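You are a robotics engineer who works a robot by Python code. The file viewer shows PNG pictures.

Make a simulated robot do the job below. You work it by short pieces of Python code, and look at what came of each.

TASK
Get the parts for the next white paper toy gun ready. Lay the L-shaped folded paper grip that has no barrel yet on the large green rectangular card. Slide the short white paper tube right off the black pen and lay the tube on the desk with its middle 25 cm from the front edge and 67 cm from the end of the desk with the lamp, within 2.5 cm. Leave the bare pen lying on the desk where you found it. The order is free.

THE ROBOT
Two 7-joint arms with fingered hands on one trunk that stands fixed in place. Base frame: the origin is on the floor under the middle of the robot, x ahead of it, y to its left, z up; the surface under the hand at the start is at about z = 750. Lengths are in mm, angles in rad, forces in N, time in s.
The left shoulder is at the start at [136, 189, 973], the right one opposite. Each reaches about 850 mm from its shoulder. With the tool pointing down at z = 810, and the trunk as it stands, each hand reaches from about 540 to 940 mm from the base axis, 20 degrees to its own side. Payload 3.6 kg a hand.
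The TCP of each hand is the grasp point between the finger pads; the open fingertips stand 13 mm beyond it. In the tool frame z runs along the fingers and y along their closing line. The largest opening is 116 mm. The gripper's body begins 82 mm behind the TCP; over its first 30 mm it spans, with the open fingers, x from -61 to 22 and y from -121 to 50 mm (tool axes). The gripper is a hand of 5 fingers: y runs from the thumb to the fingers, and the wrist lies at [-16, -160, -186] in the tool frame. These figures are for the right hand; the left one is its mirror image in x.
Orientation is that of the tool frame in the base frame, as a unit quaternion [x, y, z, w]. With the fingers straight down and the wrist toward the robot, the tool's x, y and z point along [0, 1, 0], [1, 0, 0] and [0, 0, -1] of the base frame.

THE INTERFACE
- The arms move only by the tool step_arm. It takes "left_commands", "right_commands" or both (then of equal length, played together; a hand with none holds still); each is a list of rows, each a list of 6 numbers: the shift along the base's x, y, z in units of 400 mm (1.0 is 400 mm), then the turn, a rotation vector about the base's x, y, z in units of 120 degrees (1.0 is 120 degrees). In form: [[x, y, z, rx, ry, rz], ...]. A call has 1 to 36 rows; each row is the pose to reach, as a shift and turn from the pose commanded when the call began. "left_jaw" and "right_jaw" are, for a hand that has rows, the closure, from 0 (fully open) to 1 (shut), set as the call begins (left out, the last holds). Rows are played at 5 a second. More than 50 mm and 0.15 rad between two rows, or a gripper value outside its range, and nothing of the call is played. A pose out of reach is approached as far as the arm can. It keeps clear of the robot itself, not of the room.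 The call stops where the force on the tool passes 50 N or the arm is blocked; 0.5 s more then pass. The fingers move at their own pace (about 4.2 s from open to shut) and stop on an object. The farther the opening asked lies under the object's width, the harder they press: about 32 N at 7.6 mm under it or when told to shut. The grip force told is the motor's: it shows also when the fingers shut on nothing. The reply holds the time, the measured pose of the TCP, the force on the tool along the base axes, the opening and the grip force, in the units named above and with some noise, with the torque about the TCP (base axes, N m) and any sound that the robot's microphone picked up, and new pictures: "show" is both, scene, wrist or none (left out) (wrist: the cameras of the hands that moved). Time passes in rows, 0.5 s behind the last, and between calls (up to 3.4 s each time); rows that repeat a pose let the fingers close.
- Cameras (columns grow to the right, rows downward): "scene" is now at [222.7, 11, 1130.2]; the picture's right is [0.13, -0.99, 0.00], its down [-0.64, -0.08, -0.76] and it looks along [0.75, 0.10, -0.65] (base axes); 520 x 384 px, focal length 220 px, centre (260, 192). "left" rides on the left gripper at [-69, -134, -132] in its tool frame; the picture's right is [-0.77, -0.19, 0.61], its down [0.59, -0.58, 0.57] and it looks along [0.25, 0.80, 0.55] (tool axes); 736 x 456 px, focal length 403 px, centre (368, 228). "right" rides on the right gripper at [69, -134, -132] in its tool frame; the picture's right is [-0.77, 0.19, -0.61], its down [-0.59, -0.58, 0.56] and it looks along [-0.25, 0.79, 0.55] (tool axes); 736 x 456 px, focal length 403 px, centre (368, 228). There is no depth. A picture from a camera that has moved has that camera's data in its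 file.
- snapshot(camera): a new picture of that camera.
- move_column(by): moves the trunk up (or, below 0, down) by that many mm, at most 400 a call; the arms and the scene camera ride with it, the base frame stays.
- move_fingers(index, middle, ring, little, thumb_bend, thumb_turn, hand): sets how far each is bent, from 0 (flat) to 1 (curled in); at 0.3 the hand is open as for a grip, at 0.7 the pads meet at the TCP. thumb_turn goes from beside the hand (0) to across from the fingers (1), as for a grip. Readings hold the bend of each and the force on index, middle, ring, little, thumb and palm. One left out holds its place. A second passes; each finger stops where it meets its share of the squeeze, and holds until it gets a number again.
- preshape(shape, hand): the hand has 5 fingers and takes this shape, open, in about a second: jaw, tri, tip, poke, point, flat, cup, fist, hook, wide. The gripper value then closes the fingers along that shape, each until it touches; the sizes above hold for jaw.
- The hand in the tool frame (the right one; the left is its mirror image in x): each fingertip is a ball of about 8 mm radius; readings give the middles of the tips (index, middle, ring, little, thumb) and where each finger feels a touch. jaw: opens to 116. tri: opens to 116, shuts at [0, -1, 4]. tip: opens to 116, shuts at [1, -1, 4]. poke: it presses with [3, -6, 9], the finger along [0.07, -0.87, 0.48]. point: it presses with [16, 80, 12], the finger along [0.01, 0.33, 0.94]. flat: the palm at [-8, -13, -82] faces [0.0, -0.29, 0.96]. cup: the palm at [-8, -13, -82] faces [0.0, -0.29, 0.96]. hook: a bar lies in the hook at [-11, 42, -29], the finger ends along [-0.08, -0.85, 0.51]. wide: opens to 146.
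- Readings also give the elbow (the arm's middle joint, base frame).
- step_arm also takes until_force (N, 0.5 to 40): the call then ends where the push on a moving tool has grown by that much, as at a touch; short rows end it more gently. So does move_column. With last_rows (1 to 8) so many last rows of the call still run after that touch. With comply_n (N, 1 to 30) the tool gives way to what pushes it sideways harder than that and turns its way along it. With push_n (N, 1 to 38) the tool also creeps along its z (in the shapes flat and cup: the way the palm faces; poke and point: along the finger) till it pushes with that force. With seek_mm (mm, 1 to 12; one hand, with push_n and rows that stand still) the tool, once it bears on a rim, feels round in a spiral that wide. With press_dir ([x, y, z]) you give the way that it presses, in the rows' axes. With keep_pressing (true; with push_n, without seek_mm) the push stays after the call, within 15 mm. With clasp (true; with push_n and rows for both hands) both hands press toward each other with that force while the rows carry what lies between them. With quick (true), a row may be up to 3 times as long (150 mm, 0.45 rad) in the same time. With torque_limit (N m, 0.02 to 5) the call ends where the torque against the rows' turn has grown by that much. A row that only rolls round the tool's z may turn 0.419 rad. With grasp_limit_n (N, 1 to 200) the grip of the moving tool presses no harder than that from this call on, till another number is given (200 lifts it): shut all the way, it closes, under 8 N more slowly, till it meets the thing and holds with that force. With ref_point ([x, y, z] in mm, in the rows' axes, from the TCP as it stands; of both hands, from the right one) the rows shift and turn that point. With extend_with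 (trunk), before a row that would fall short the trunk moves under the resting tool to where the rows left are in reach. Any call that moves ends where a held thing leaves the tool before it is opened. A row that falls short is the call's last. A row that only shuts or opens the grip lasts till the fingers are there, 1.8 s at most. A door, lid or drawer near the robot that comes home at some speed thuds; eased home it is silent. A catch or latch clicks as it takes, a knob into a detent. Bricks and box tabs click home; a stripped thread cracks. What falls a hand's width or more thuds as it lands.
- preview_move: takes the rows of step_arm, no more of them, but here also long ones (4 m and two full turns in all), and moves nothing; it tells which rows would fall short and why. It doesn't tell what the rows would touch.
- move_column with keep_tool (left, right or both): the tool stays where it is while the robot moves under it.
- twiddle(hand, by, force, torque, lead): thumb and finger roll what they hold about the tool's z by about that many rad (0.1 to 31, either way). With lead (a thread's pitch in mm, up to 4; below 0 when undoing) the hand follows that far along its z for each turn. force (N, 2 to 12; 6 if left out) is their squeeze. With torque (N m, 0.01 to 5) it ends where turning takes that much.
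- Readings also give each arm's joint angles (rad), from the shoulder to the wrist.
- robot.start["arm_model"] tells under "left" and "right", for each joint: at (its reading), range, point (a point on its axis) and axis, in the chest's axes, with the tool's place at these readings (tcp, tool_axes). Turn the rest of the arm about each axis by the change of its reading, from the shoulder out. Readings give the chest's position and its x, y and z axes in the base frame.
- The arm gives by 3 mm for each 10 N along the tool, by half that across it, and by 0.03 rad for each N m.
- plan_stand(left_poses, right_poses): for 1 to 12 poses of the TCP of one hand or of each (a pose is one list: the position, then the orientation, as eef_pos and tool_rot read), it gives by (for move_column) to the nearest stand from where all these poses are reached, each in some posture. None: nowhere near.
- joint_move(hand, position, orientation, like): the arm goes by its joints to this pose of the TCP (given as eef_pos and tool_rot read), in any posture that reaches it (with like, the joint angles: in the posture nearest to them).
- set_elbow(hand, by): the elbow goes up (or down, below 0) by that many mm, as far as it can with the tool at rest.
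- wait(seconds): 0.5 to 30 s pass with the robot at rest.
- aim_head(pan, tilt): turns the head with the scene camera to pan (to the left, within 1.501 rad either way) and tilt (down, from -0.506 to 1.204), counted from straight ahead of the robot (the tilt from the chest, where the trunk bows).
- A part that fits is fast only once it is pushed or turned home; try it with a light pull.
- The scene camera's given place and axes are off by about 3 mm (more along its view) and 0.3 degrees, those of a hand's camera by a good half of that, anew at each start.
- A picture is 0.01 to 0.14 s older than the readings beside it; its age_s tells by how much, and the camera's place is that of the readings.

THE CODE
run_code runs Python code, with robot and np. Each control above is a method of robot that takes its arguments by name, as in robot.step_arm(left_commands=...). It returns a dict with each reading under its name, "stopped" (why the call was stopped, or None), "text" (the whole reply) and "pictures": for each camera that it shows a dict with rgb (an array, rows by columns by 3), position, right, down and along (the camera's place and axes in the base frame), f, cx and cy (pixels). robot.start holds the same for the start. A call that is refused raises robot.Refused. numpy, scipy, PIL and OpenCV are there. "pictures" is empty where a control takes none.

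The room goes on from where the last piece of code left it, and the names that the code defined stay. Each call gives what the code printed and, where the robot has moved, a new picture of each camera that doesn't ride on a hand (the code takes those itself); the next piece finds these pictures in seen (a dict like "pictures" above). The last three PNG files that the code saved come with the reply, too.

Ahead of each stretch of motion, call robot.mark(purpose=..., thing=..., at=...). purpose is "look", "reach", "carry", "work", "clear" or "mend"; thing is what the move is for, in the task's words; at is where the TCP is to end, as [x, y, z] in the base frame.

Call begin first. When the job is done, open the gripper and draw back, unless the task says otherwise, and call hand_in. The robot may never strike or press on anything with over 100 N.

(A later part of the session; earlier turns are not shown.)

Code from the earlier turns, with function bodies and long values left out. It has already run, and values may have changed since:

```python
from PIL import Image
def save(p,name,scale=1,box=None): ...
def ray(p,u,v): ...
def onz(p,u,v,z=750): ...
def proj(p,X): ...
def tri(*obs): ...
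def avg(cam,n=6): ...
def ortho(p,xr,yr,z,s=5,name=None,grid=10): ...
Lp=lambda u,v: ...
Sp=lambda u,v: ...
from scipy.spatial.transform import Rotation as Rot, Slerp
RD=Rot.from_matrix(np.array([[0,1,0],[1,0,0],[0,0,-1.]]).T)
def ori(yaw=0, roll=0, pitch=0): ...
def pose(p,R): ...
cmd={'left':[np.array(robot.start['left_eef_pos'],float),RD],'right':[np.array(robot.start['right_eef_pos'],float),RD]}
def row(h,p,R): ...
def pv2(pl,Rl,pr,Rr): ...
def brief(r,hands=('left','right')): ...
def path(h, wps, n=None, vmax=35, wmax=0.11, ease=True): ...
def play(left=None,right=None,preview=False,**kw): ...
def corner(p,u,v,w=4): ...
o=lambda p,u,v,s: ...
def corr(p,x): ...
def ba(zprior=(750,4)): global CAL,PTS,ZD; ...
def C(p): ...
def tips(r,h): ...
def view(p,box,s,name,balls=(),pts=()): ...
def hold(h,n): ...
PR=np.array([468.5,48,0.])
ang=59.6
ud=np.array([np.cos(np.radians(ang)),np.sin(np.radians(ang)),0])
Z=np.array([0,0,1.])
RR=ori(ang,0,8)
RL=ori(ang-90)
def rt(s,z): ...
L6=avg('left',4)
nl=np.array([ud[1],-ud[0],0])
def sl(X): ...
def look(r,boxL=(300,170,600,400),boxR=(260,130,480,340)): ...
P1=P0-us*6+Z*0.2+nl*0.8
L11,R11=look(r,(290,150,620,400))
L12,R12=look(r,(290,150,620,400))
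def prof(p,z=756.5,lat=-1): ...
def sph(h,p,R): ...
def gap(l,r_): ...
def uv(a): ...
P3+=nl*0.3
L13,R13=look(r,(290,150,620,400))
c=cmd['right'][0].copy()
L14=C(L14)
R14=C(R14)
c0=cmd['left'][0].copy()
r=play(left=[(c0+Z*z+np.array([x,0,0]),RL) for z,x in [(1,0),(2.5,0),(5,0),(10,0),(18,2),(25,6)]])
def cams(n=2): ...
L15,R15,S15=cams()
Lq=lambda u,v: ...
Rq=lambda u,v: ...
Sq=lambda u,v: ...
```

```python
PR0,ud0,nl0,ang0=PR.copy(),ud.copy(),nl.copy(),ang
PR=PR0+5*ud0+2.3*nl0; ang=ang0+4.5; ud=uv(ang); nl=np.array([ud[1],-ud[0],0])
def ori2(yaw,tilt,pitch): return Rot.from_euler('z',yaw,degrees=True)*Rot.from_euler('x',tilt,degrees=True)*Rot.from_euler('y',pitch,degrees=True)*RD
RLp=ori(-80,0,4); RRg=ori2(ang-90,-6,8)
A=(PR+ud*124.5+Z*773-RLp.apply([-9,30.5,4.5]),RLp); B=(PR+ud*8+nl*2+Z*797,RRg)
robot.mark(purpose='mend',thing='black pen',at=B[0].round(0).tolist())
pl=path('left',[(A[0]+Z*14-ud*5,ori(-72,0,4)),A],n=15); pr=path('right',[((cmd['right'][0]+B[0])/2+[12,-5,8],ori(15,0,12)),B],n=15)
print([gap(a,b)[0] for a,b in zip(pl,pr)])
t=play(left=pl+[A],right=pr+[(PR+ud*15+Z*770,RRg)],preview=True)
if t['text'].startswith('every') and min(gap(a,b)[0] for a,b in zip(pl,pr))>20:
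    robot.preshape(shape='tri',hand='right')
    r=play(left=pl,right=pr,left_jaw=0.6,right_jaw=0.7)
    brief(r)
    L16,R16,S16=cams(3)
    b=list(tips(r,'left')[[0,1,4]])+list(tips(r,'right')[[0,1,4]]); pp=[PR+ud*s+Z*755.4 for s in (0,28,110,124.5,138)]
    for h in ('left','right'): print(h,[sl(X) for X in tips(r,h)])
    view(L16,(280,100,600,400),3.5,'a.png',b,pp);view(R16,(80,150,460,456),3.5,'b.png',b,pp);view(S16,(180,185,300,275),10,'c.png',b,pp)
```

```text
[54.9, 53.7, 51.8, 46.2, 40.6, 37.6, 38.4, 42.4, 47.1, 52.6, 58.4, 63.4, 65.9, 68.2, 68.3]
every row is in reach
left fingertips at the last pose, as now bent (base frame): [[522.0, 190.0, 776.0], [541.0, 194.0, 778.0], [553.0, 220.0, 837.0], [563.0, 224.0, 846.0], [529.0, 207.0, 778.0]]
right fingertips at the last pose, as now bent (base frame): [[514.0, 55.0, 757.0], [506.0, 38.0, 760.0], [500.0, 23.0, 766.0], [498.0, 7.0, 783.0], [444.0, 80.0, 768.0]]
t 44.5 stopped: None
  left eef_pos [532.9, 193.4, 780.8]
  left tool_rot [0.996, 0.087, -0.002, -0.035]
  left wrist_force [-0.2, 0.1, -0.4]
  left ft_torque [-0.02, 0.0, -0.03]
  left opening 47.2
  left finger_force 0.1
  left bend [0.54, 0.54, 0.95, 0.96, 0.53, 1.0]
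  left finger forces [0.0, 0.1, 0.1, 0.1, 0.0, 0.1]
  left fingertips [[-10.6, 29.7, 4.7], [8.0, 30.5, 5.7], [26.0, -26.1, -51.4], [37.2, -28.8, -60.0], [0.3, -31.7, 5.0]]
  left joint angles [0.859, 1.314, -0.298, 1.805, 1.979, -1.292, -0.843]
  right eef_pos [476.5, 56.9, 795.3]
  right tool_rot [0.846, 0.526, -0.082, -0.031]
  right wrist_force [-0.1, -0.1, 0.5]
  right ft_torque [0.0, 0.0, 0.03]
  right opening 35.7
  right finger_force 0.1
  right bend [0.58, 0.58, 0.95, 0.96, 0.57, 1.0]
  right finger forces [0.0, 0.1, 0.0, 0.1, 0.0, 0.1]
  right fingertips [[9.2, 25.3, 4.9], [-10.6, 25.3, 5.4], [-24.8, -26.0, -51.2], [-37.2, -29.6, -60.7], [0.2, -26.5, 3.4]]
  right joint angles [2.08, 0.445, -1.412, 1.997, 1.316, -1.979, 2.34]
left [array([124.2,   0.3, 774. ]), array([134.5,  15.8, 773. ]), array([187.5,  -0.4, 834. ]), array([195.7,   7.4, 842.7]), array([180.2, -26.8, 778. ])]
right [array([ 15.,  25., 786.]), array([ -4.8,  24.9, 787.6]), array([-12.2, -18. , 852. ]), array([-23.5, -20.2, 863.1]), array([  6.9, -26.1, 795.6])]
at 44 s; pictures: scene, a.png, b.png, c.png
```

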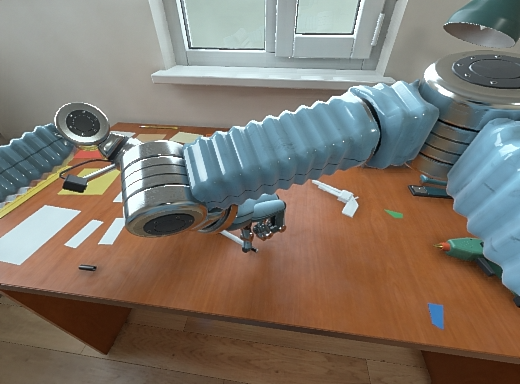

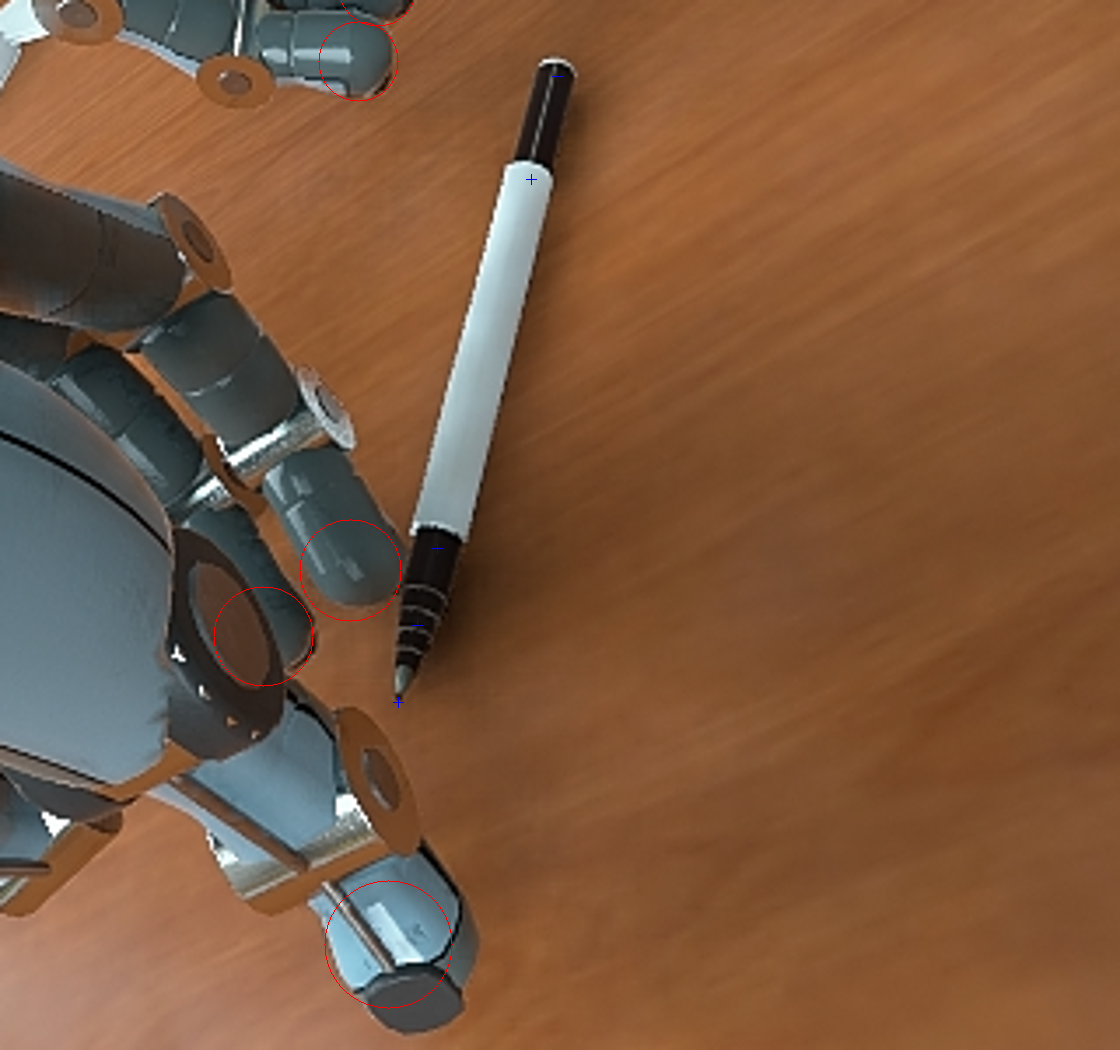

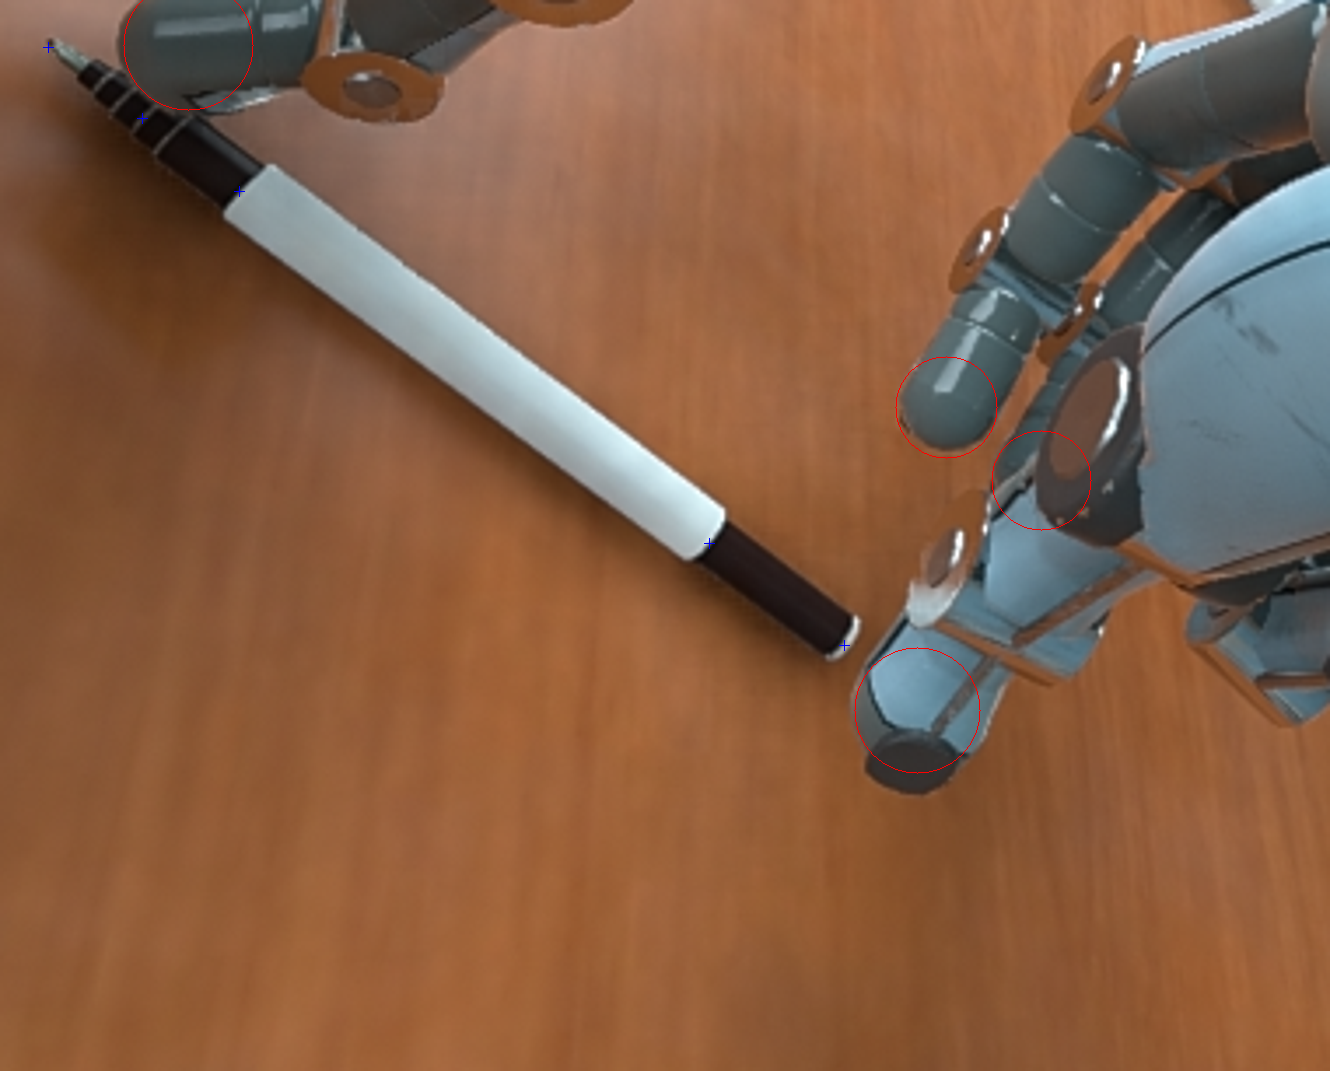

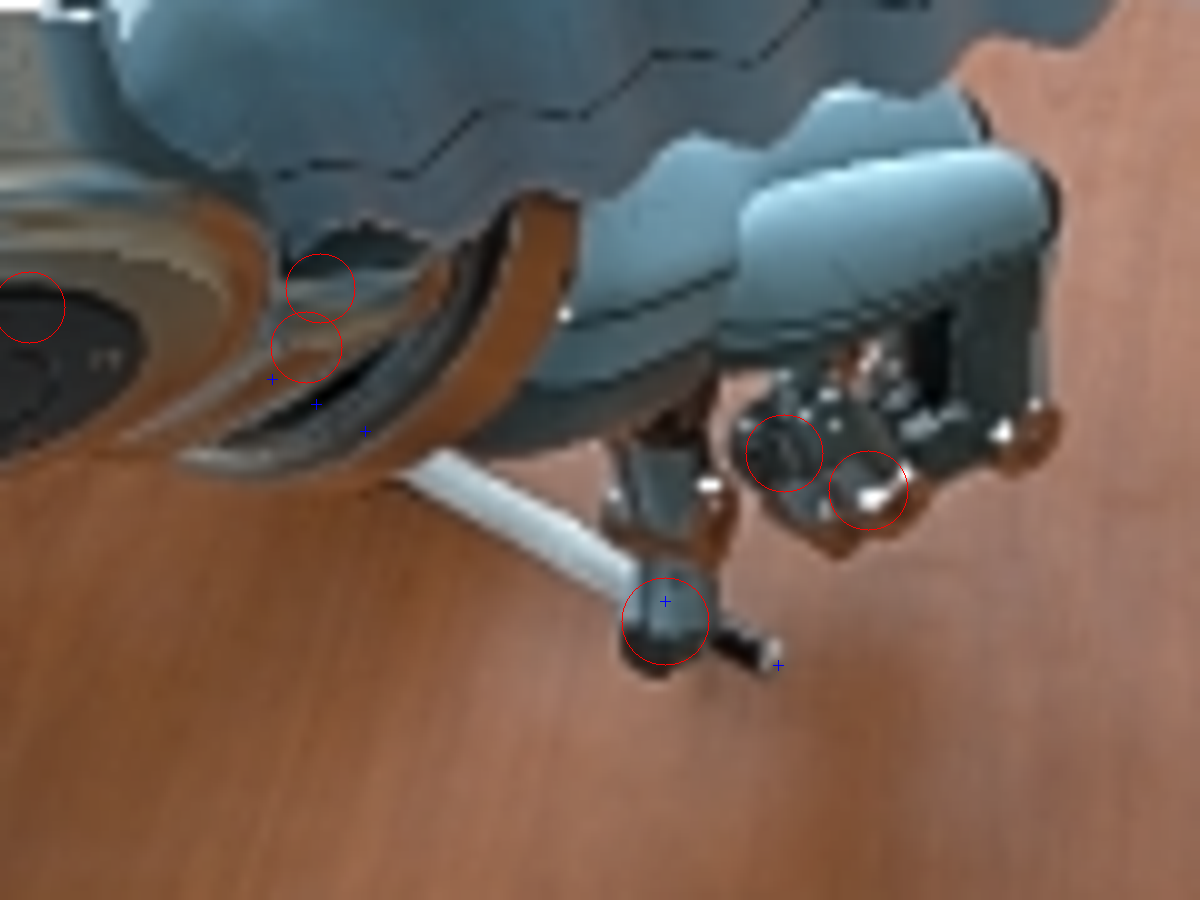

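```python
Lq=lambda u,v:(L16,280+u/3.5,100+v/3.5); Rq=lambda u,v:(R16,80+u/3.5,150+v/3.5)
M={}
for n,ob in dict(idx=[Lq(355,557),Rq(183,45)],tip=[Lq(398,699),Rq(50,40)],rear=[Lq(557,68),Rq(846,641)],tf=[Lq(439,537),Rq(248,190)],ridx=[Lq(355,60),Rq(947,402)]).items():
    X,e=tri(*ob); M[n]=sl(X); print(n,M[n],e)
want=M['tip']+(M['tf']-M['tip'])*0.5
d=np.clip(want[:2]-M['idx'][:2],-3,3); print(d)
tg=cmd['left'][0]+ud*d[0]+nl*d[1]
robot.mark(purpose='work',thing='black pen',at=(tg-Z*9).round(0).tolist())
r=play(left=[(tg-Z*z,RLp) for z in (2,4,6,7.5,9,10.5,12,13.5)],until_force=2.5)
brief(r,['left'])
L17,R17,S17=cams(2)
b=list(tips(r,'left')[[0,1,4]])+list(tips(r,'right')[[0,1,4]])
for h in ('left','right'): print(h,[sl(X) for X in tips(r,h)])
view(L17,(280,100,600,400),3.5,'a.png',b,pp);view(R17,(80,150,460,456),3.5,'b.png',b,pp)
```

```text
idx [123.8  -2.6 777.4] [array([-0.4, -0. ]), array([-0.2,  0.4])]
tip [138.   -0.4 756.9] [array([-0.8, -0. ]), array([-0.5,  0.9])]
rear [  2.   -1.9 759.2] [array([-0.5,  0. ]), array([-0.3,  0.7])]
tf [109.   -0.8 757.4] [array([-0.7, -0. ]), array([-0.4,  0.8])]
ridx [ 15.9  24.7 787.3] [array([-0.2, -0. ]), array([-0.1,  0.2])]
[-0.3  2. ]
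t 46.5 stopped: stopped in row 7 (left hand): the force on the tool changed by as much as was asked; the commanded pose now lies on the row's line, as far along as the tool got
  left eef_pos [533.7, 193.7, 773.0]
  left tool_rot [0.996, 0.088, -0.003, -0.034]
  left wrist_force [0.7, 0.0, 2.2]
  left ft_torque [-0.05, 0.02, 0.03]
  left opening 47.2
  left finger_force 0.0
  left bend [0.54, 0.54, 0.95, 0.96, 0.53, 1.0]
  left finger forces [2.0, 0.0, 0.1, 0.1, 0.0, 0.0]
  left fingertips [[-8.8, 30.0, 4.6], [8.0, 30.5, 5.7], [26.0, -26.1, -51.4], [37.2, -28.8, -60.0], [0.3, -31.7, 5.0]]
  left joint angles [0.853, 1.299, -0.307, 1.796, 1.967, -1.285, -0.853]
  left_touch [[-10.1, 30.5, 13.9], None, None, None, None]
left [array([125.6,   2.6, 766.4]), array([135.1,  16.5, 765.2]), array([188.3,   0.1, 826.1]), array([196.5,   7.9, 834.8]), array([180.8, -26.2, 770.2])]
right [array([ 15.,  25., 786.]), array([ -4.8,  24.9, 787.6]), array([-12.2, -18. , 852. ]), array([-23.5, -20.2, 863.1]), array([  6.9, -26.1, 795.6])]
at 47 s; pictures: scene, a.png, b.png
```

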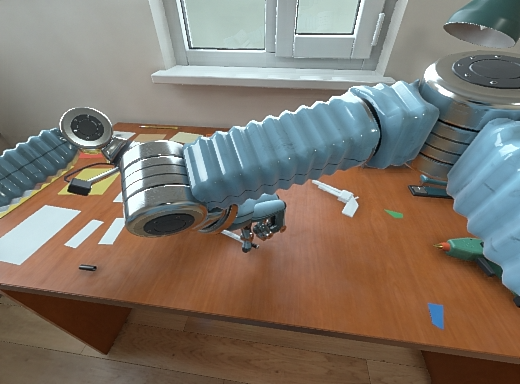

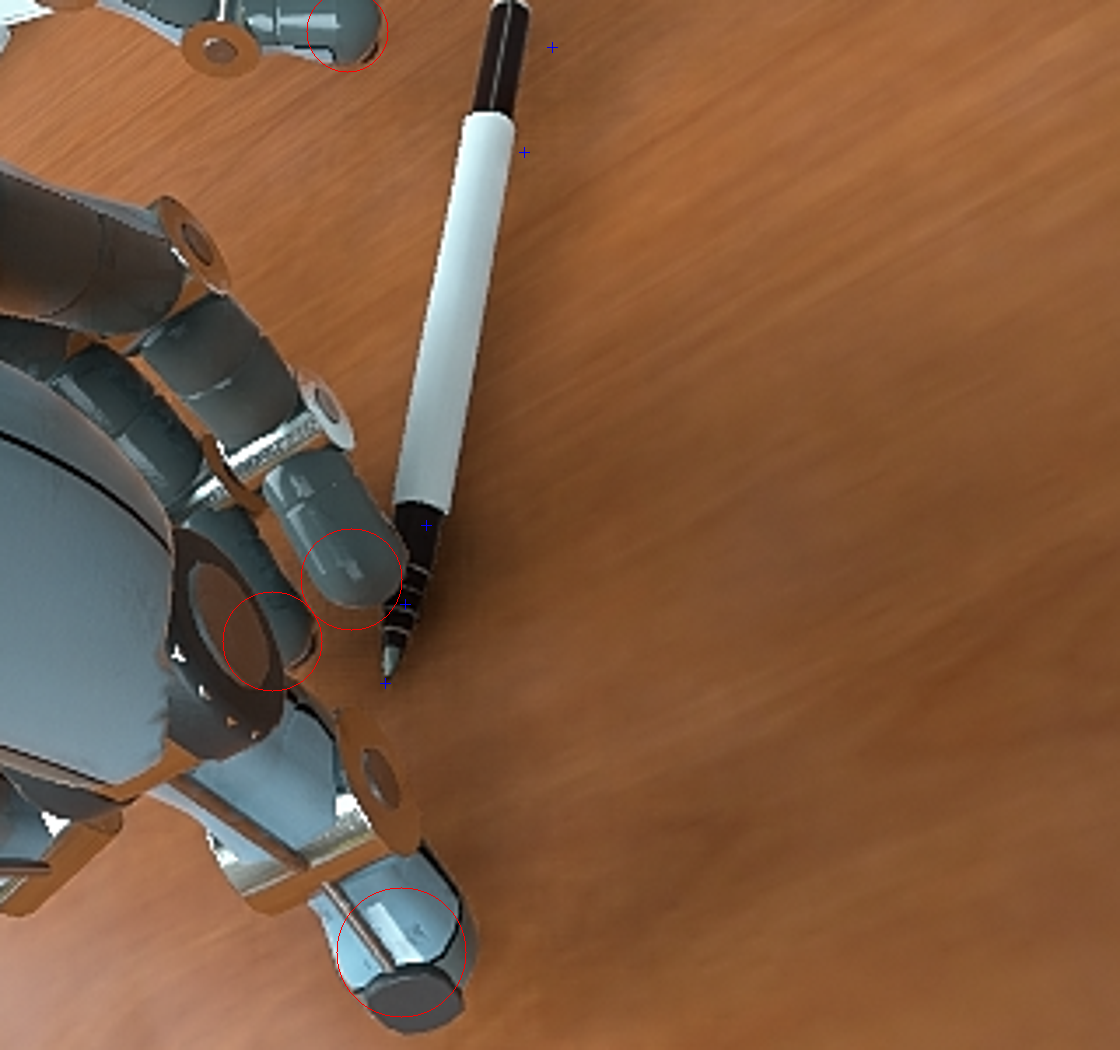

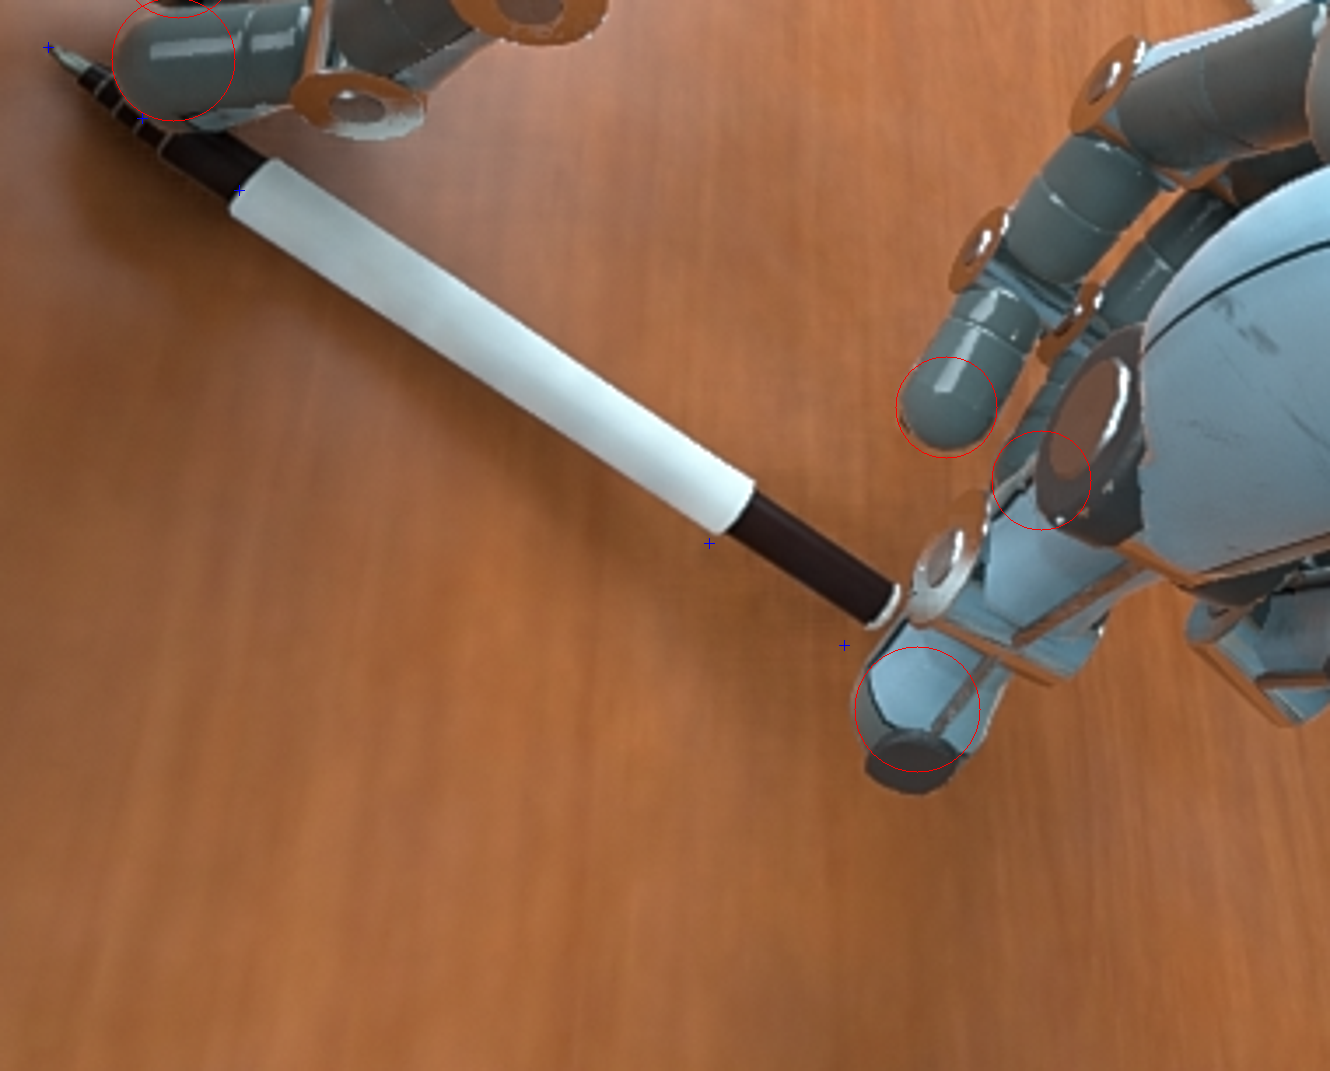

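```python
cmd['left'][1]=RLp
Lq=lambda u,v:(L17,280+u/3.5,100+v/3.5); Rq=lambda u,v:(R17,80+u/3.5,150+v/3.5)
M={}
for n,ob in dict(rear=[Lq(510,3),Rq(886,608)],tr=[Lq(489,119),Rq(739,508)],tf=[Lq(421,513),Rq(253,183)],ridx=[Lq(343,28),Rq(947,402)]).items():
    X,e=tri(*ob); M[n]=sl(X); print(n,M[n],e)
print('cmd-meas right',sl(cmd['right'][0])-sl(np.array(r['right_eef_pos'])))
```

```text
rear [  4.   -0.7 771.5] [array([-0.1,  0. ]), array([-0. ,  0.1])]
tr [ 30.8  -0.2 767.9] [array([-0.2,  0. ]), array([-0.1,  0.2])]
tf [109.2   0.1 758. ] [array([-0.7,  0. ]), array([-0.4,  0.8])]
ridx [ 16.1  24.4 787.7] [array([ 0., -0.]), array([ 0., -0.])]
cmd-meas right [1.3 1.4 1.7]
at 47 s; pictures: none, as the robot has not moved
```

```python
RRg=ori2(ang-90,-7,8)
G=PR+ud*16.8+nl*0.8+Z*767-RRg.apply([0,-2,3])+ud*0.8+nl*0.8+Z*1.0
robot.mark(purpose='reach',thing='black pen',at=G.round(0).tolist())
r=play(right=path('right',[(G+Z*12-ud*1,RRg),(G,RRg)],n=5),right_jaw=0.78)
brief(r)
L18,R18,S18=cams(2)
b=list(tips(r,'left')[[0,1,4]])+list(tips(r,'right')[[0,1,4]])
for h in ('left','right'): print(h,[sl(X) for X in tips(r,h)])
view(L18,(340,30,500,170),7,'a.png',b);view(R18,(240,220,420,380),6,'b.png',b)
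```

```text
t 48.1 stopped: None
  left eef_pos [533.1, 192.0, 771.1]
  left tool_rot [0.996, 0.088, -0.003, -0.034]
  left wrist_force [-0.1, 0.8, 1.9]
  left ft_torque [-0.05, -0.02, -0.02]
  left opening 47.2
  left finger_force 0.1
  left bend [0.54, 0.54, 0.95, 0.96, 0.53, 1.0]
  left finger forces [2.2, 0.0, 0.1, 0.0, 0.1, 0.0]
  left fingertips [[-8.6, 30.2, 4.2], [8.0, 30.5, 5.7], [26.0, -26.1, -51.4], [37.2, -28.8, -60.0], [0.3, -31.7, 5.0]]
  left joint angles [0.853, 1.3, -0.307, 1.799, 1.967, -1.283, -0.852]
  right eef_pos [483.2, 63.9, 767.3]
  right tool_rot [0.846, 0.525, -0.089, -0.027]
  right wrist_force [0.8, 0.3, -0.1]
  right ft_torque [0.01, 0.01, 0.01]
  right opening 26.7
  right finger_force 0.1
  right bend [0.61, 0.61, 0.95, 0.96, 0.6, 1.0]
  right finger forces [0.1, 0.0, 0.0, 0.0, 0.0, 0.1]
  right fingertips [[9.0, 21.1, 5.5], [-9.1, 19.8, 4.4], [-25.4, -26.3, -51.1], [-37.2, -29.6, -60.7], [0.5, -21.7, 3.7]]
  right joint angles [2.182, 0.403, -1.581, 1.936, 1.365, -1.81, 2.365]
  left_touch [[-9.3, 29.2, 12.3], None, None, None, None]
left [array([123.8,   3.1, 764.9]), array([133.3,  16.7, 763.3]), array([186.5,   0.3, 824.2]), array([194.7,   8.1, 832.9]), array([179. , -26. , 768.3])]
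right [array([ 23.8,  23.7, 757.9]), array([  6. ,  22.6, 761.3]), array([ -2.7, -15.3, 824.3]), array([-13.2, -17.2, 835.6]), array([ 16.3, -18.4, 766.6])]
at 48 s; pictures: scene, a.png, b.png
```

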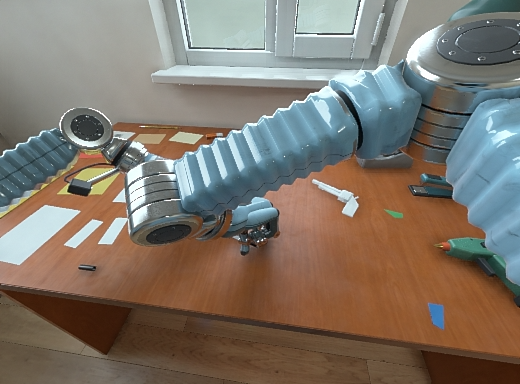

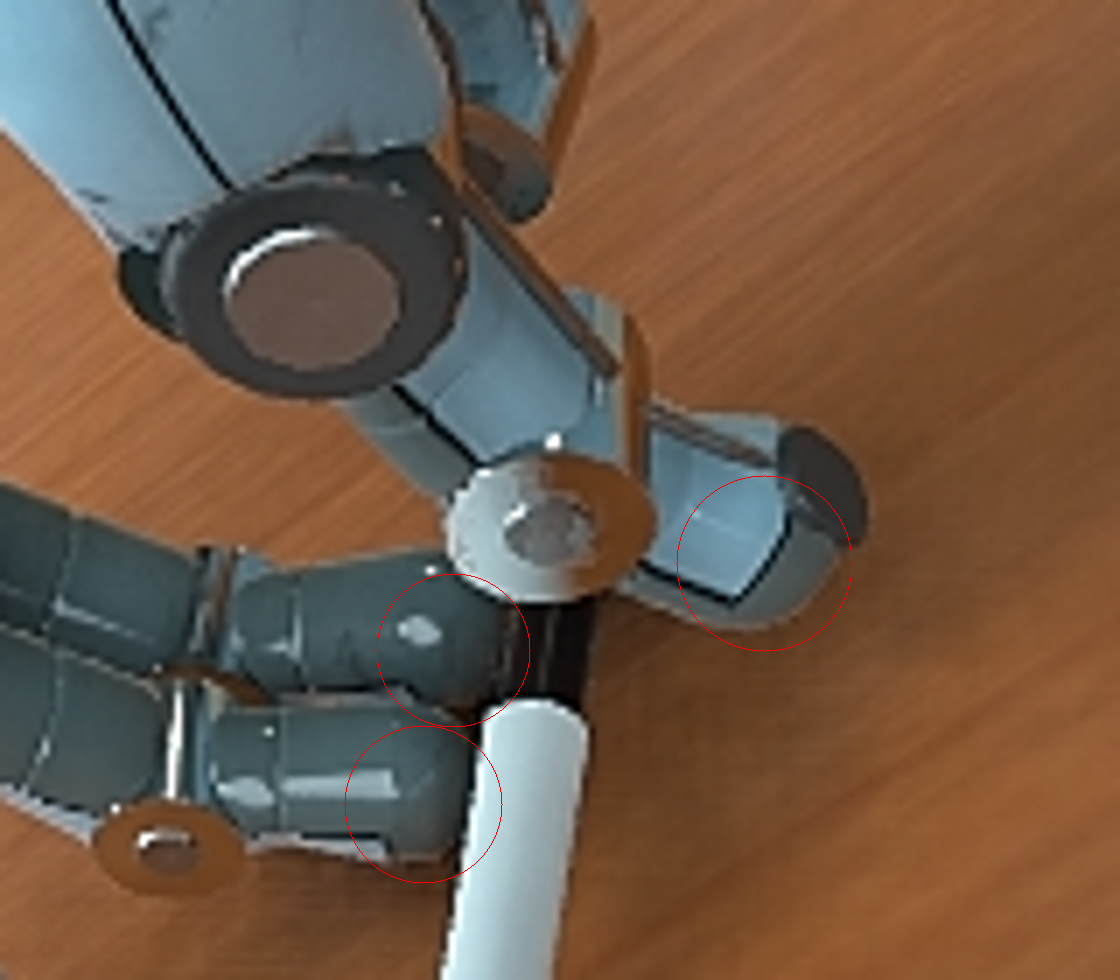

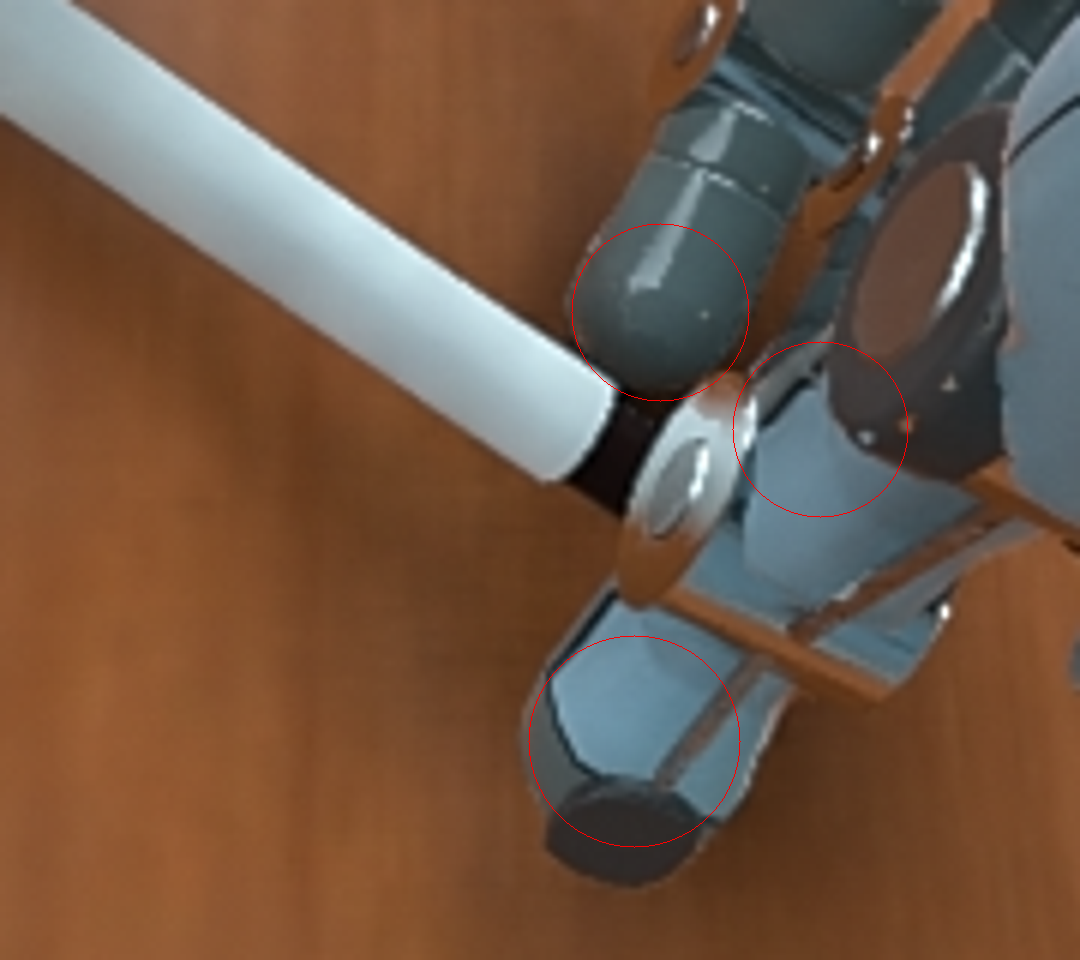

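```python
Lq=lambda u,v:(L18,340+u/7,30+v/7); Rq=lambda u,v:(R18,240+u/6,220+v/6)
def intool(r,h,X): return Rot.from_quat(r[h+'_tool_rot']).inv().apply(X-np.array(r[h+'_eef_pos']))
for n,ob in dict(tr=[Lq(531,735),Rq(580,433)],idx=[Lq(402,782),Rq(658,302)],th=[Lq(752,538),Rq(628,738)]).items():
    X,e=tri(*ob); print(n,sl(X),intool(r,'right',X),e)
```

```text
tr [ 31.4   1.2 767.7] [15.3 -2.7 -2. ] [array([1.7, 0. ]), array([ 1., -2.])]
idx [ 27.6  20.  764.1] [11.9 16.5 -0.5] [array([1.2, 0.1]), array([ 0.8, -1.4])]
th [ 20.7 -21.9 772.7] [  4.1 -26.1  -2.3] [array([ 0.9, -0.1]), array([ 0.5, -1.1])]
at 48 s; pictures: none, as the robot has not moved
```

```python
G2=cmd['right'][0]+RRg.apply([-1.2,2.5,0.5])
r=play(right=[(G2+Z*0.7,RRg),(G2+Z*0.3,RRg)]+[(G2,RRg)]*5,right_jaw=1.0,grasp_limit_n=20)
brief(r)
L19,R19,S19=cams(2)
b=list(tips(r,'left')[[0,1,4]])+list(tips(r,'right')[[0,1,4]])
for h in ('left','right'): print(h,[sl(X) for X in tips(r,h)])
view(L19,(320,30,520,320),4,'a.png',b);view(R19,(40,110,420,380),3.5,'b.png',b)
```

```text
t 50.0 stopped: None
  left eef_pos [533.2, 191.9, 771.4]
  left tool_rot [0.996, 0.087, -0.002, -0.034]
  left wrist_force [0.5, 0.6, 2.3]
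  left ft_torque [-0.06, 0.03, 0.01]
  left opening 47.3
  left finger_force 0.0
  left bend [0.54, 0.54, 0.95, 0.96, 0.53, 1.0]
  left finger forces [2.8, 0.1, 0.0, 0.1, 0.0, 0.0]
  left fingertips [[-9.9, 30.4, 5.2], [8.0, 30.5, 5.7], [26.0, -26.1, -51.4], [37.2, -28.8, -60.0], [0.3, -31.7, 5.0]]
  left joint angles [0.853, 1.3, -0.305, 1.799, 1.967, -1.283, -0.852]
  right eef_pos [485.2, 61.8, 767.2]
  right tool_rot [0.846, 0.525, -0.09, -0.026]
  right wrist_force [0.3, -0.8, 0.2]
  right ft_torque [0.01, 0.0, -0.04]
  right opening 8.6
  right finger_force 8.4
  right bend [0.72, 0.73, 0.98, 0.99, 0.6, 1.0]
  right finger forces [0.0, 0.0, 0.1, 0.1, 0.0, 0.0]
  right fingertips [[7.8, 0.9, 3.5], [-10.3, 0.2, 1.7], [-25.6, -27.5, -58.2], [-36.4, -27.8, -66.9], [0.6, -7.8, 0.0]]
  right joint angles [2.222, 0.41, -1.625, 1.943, 1.389, -1.759, 2.372]
  left_touch [[-11.5, 33.7, 12.6], None, None, None, None]
left [array([122.8,   2.2, 764.1]), array([133.3,  16.8, 763.7]), array([186.3,   0.4, 824.5]), array([194.6,   8.3, 833.3]), array([179. , -25.8, 768.6])]
right [array([ 22.2,   6.7, 762.7]), array([  4.5,   6.3, 766.8]), array([ -2.8, -12.8, 831.4]), array([-12.5, -11.9, 841.3]), array([ 15.6,  -1.4, 768.2])]
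at 50 s; pictures: scene, a.png, b.png
```

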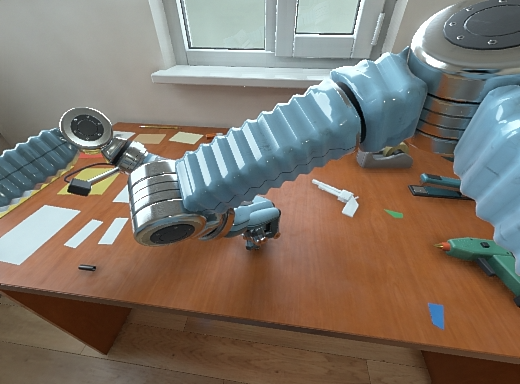

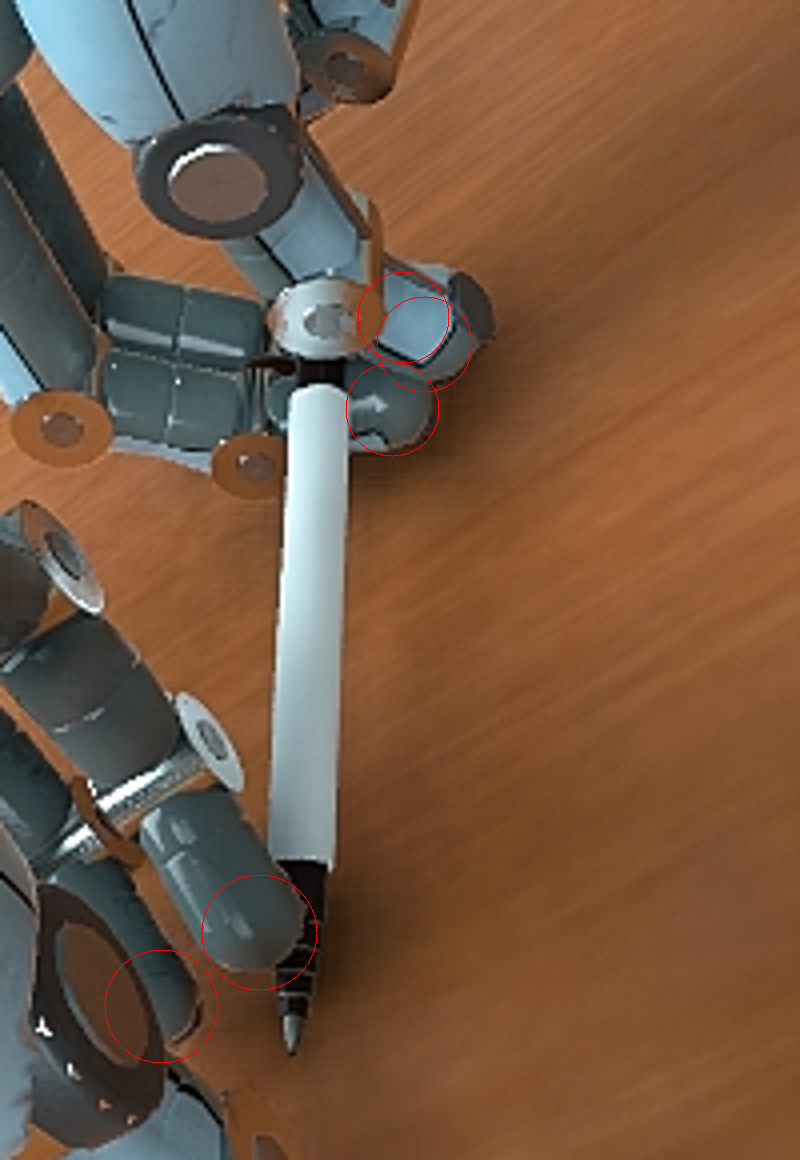

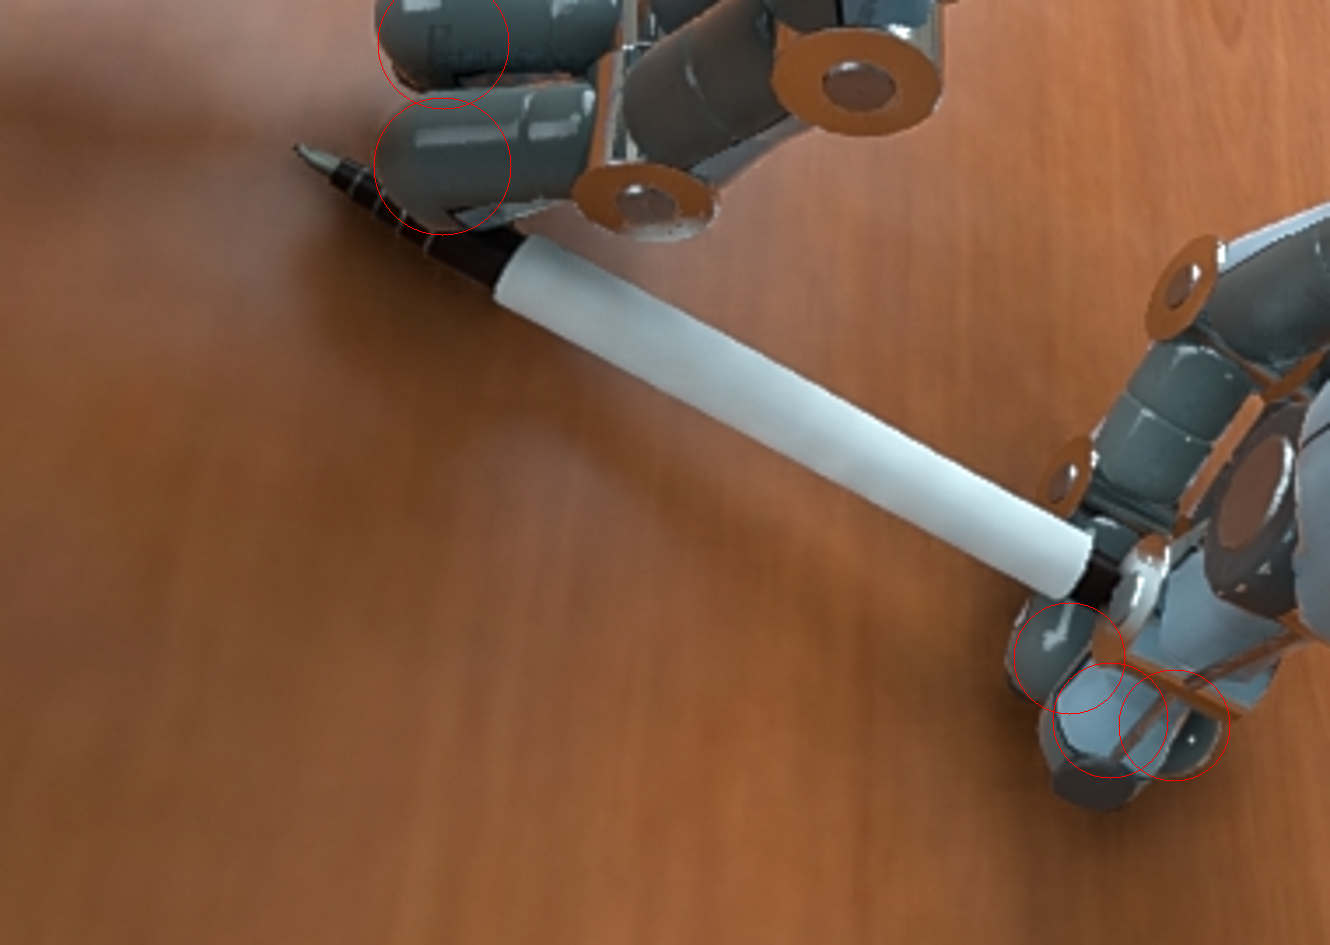

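```python
Lq=lambda u,v:(L18,340+u/7,30+v/7); Rq=lambda u,v:(R18,240+u/6,220+v/6)
bias=np.array([3.2,-4.5,-6]); r18={'right_tool_rot':[0.846,0.525,-0.089,-0.027],'right_eef_pos':[483.2,63.9,767.3]}
for n,ob in dict(IP=[Lq(548,530),Rq(682,487)],MCP=[Lq(312,297),Rq(920,255)],DIP=[Lq(167,850),Rq(706,25)]).items():
    X,e=tri(*ob); print(n,intool(r18,'right',X)-bias,e)
Lq=lambda u,v:(L19,320+u/4,30+v/4); Rq=lambda u,v:(R19,40+u/3.5,110+v/3.5)
for n,ob in dict(IP=[Lq(326,320),Rq(1138,593)],MCP=[Lq(218,183),Rq(1250,485)],DIP=[Lq(257,465),Rq(1064,483)],PIP=[Lq(63,428),Rq(1183,287)],tr=[Lq(318,400),Rq(1073,567)],idx=[Lq(387,402),Rq(1062,655)]).items():
    X,e=tri(*ob); print(n,intool(r,'right',X)-bias,e)
RRg=ori2(ang-90,-7,2)
G3=cmd['right'][0]+nl*8+Z*1
robot.mark(purpose='mend',thing='black pen',at=G3.round(0).tolist())
r=play(right=path('right',[(G3,RRg)],n=7),right_jaw=0.66,grasp_limit_n=8)
brief(r)
L20,R20,S20=cams(2)
b=list(tips(r,'left')[[0,1,4]])+list(tips(r,'right')[[0,1,4]])
for h in ('left','right'): print(h,[sl(X) for X in tips(r,h)])
view(L20,(320,30,520,320),4,'a.png',b);view(R20,(40,110,420,380),3.5,'b.png',b)
```

```text
IP [ 11.9 -17.1 -15.8] [array([1.2, 0. ]), array([ 0.8, -1.5])]
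MCP [ 17.6 -24.2 -49.1] [array([1.5, 0.2]), array([ 1.2, -1.9])]
DIP [18.8 37.9 -8.4] [array([0.9, 0.1]), array([ 0.7, -1. ])]
IP [ 10.9  -6.4 -18.1] [array([-0.1, -0. ]), array([-0.1,  0.2])]
MCP [ 18.8 -20.6 -51.4] [array([0.8, 0.2]), array([ 0.7, -1. ])]
DIP [20.2 18.4 -5.6] [array([0.8, 0.1]), array([ 0.5, -0.9])]
PIP [ 24.5  33.5 -33.6] [array([1.3, 0.3]), array([ 1. , -1.4])]
tr [16.   2.1 -8.7] [array([1.1, 0.1]), array([ 0.7, -1.3])]
idx [7.6 1.5 5.1] [array([0.8, 0. ]), array([ 0.5, -1. ])]
t 51.8 stopped: None
  left eef_pos [533.0, 191.9, 771.0]
  left tool_rot [0.996, 0.087, -0.003, -0.034]
  left wrist_force [0.0, -0.3, 0.6]
  left ft_torque [-0.03, 0.01, 0.02]
  left opening 47.2
  left finger_force 0.0
  left bend [0.54, 0.54, 0.95, 0.96, 0.53, 1.0]
  left finger forces [1.4, 0.1, 0.0, 0.0, 0.0, 0.0]
  left fingertips [[-9.9, 30.4, 5.2], [8.0, 30.5, 5.7], [26.0, -26.1, -51.4], [37.2, -28.8, -60.0], [0.3, -31.7, 5.0]]
  left joint angles [0.853, 1.299, -0.307, 1.799, 1.965, -1.283, -0.852]
  right eef_pos [491.1, 58.4, 769.2]
  right tool_rot [0.845, 0.531, -0.062, 0.019]
  right wrist_force [0.4, 0.1, 0.7]
  right ft_torque [-0.03, 0.01, -0.01]
  right opening 38.0
  right finger_force 0.0
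  right bend [0.56, 0.56, 0.95, 0.96, 0.57, 1.0]
  right finger forces [0.1, 0.0, 0.0, 0.0, 0.0, 0.1]
  right fingertips [[9.9, 28.1, 4.3], [-9.0, 27.6, 3.9], [-26.2, -25.8, -51.0], [-37.0, -28.7, -60.3], [-0.1, -26.7, 4.0]]
  right joint angles [2.302, 0.363, -1.723, 1.958, 1.374, -1.731, 2.431]
  left_touch [[-9.2, 29.3, 13.4], None, None, None, None]
left [array([122.7,   2. , 763.7]), array([133.2,  16.6, 763.2]), array([186.3,   0.3, 824.1]), array([194.6,   8.2, 832.8]), array([178.9, -26. , 768.2])]
right [array([ 23.7,  41. , 762.8]), array([  5. ,  40.6, 765.5]), array([ -5.2, -10.8, 823.9]), array([-14.8, -13.4, 834.6]), array([ 13.8, -13.7, 766.1])]
at 52 s; pictures: scene, a.png, b.png
```

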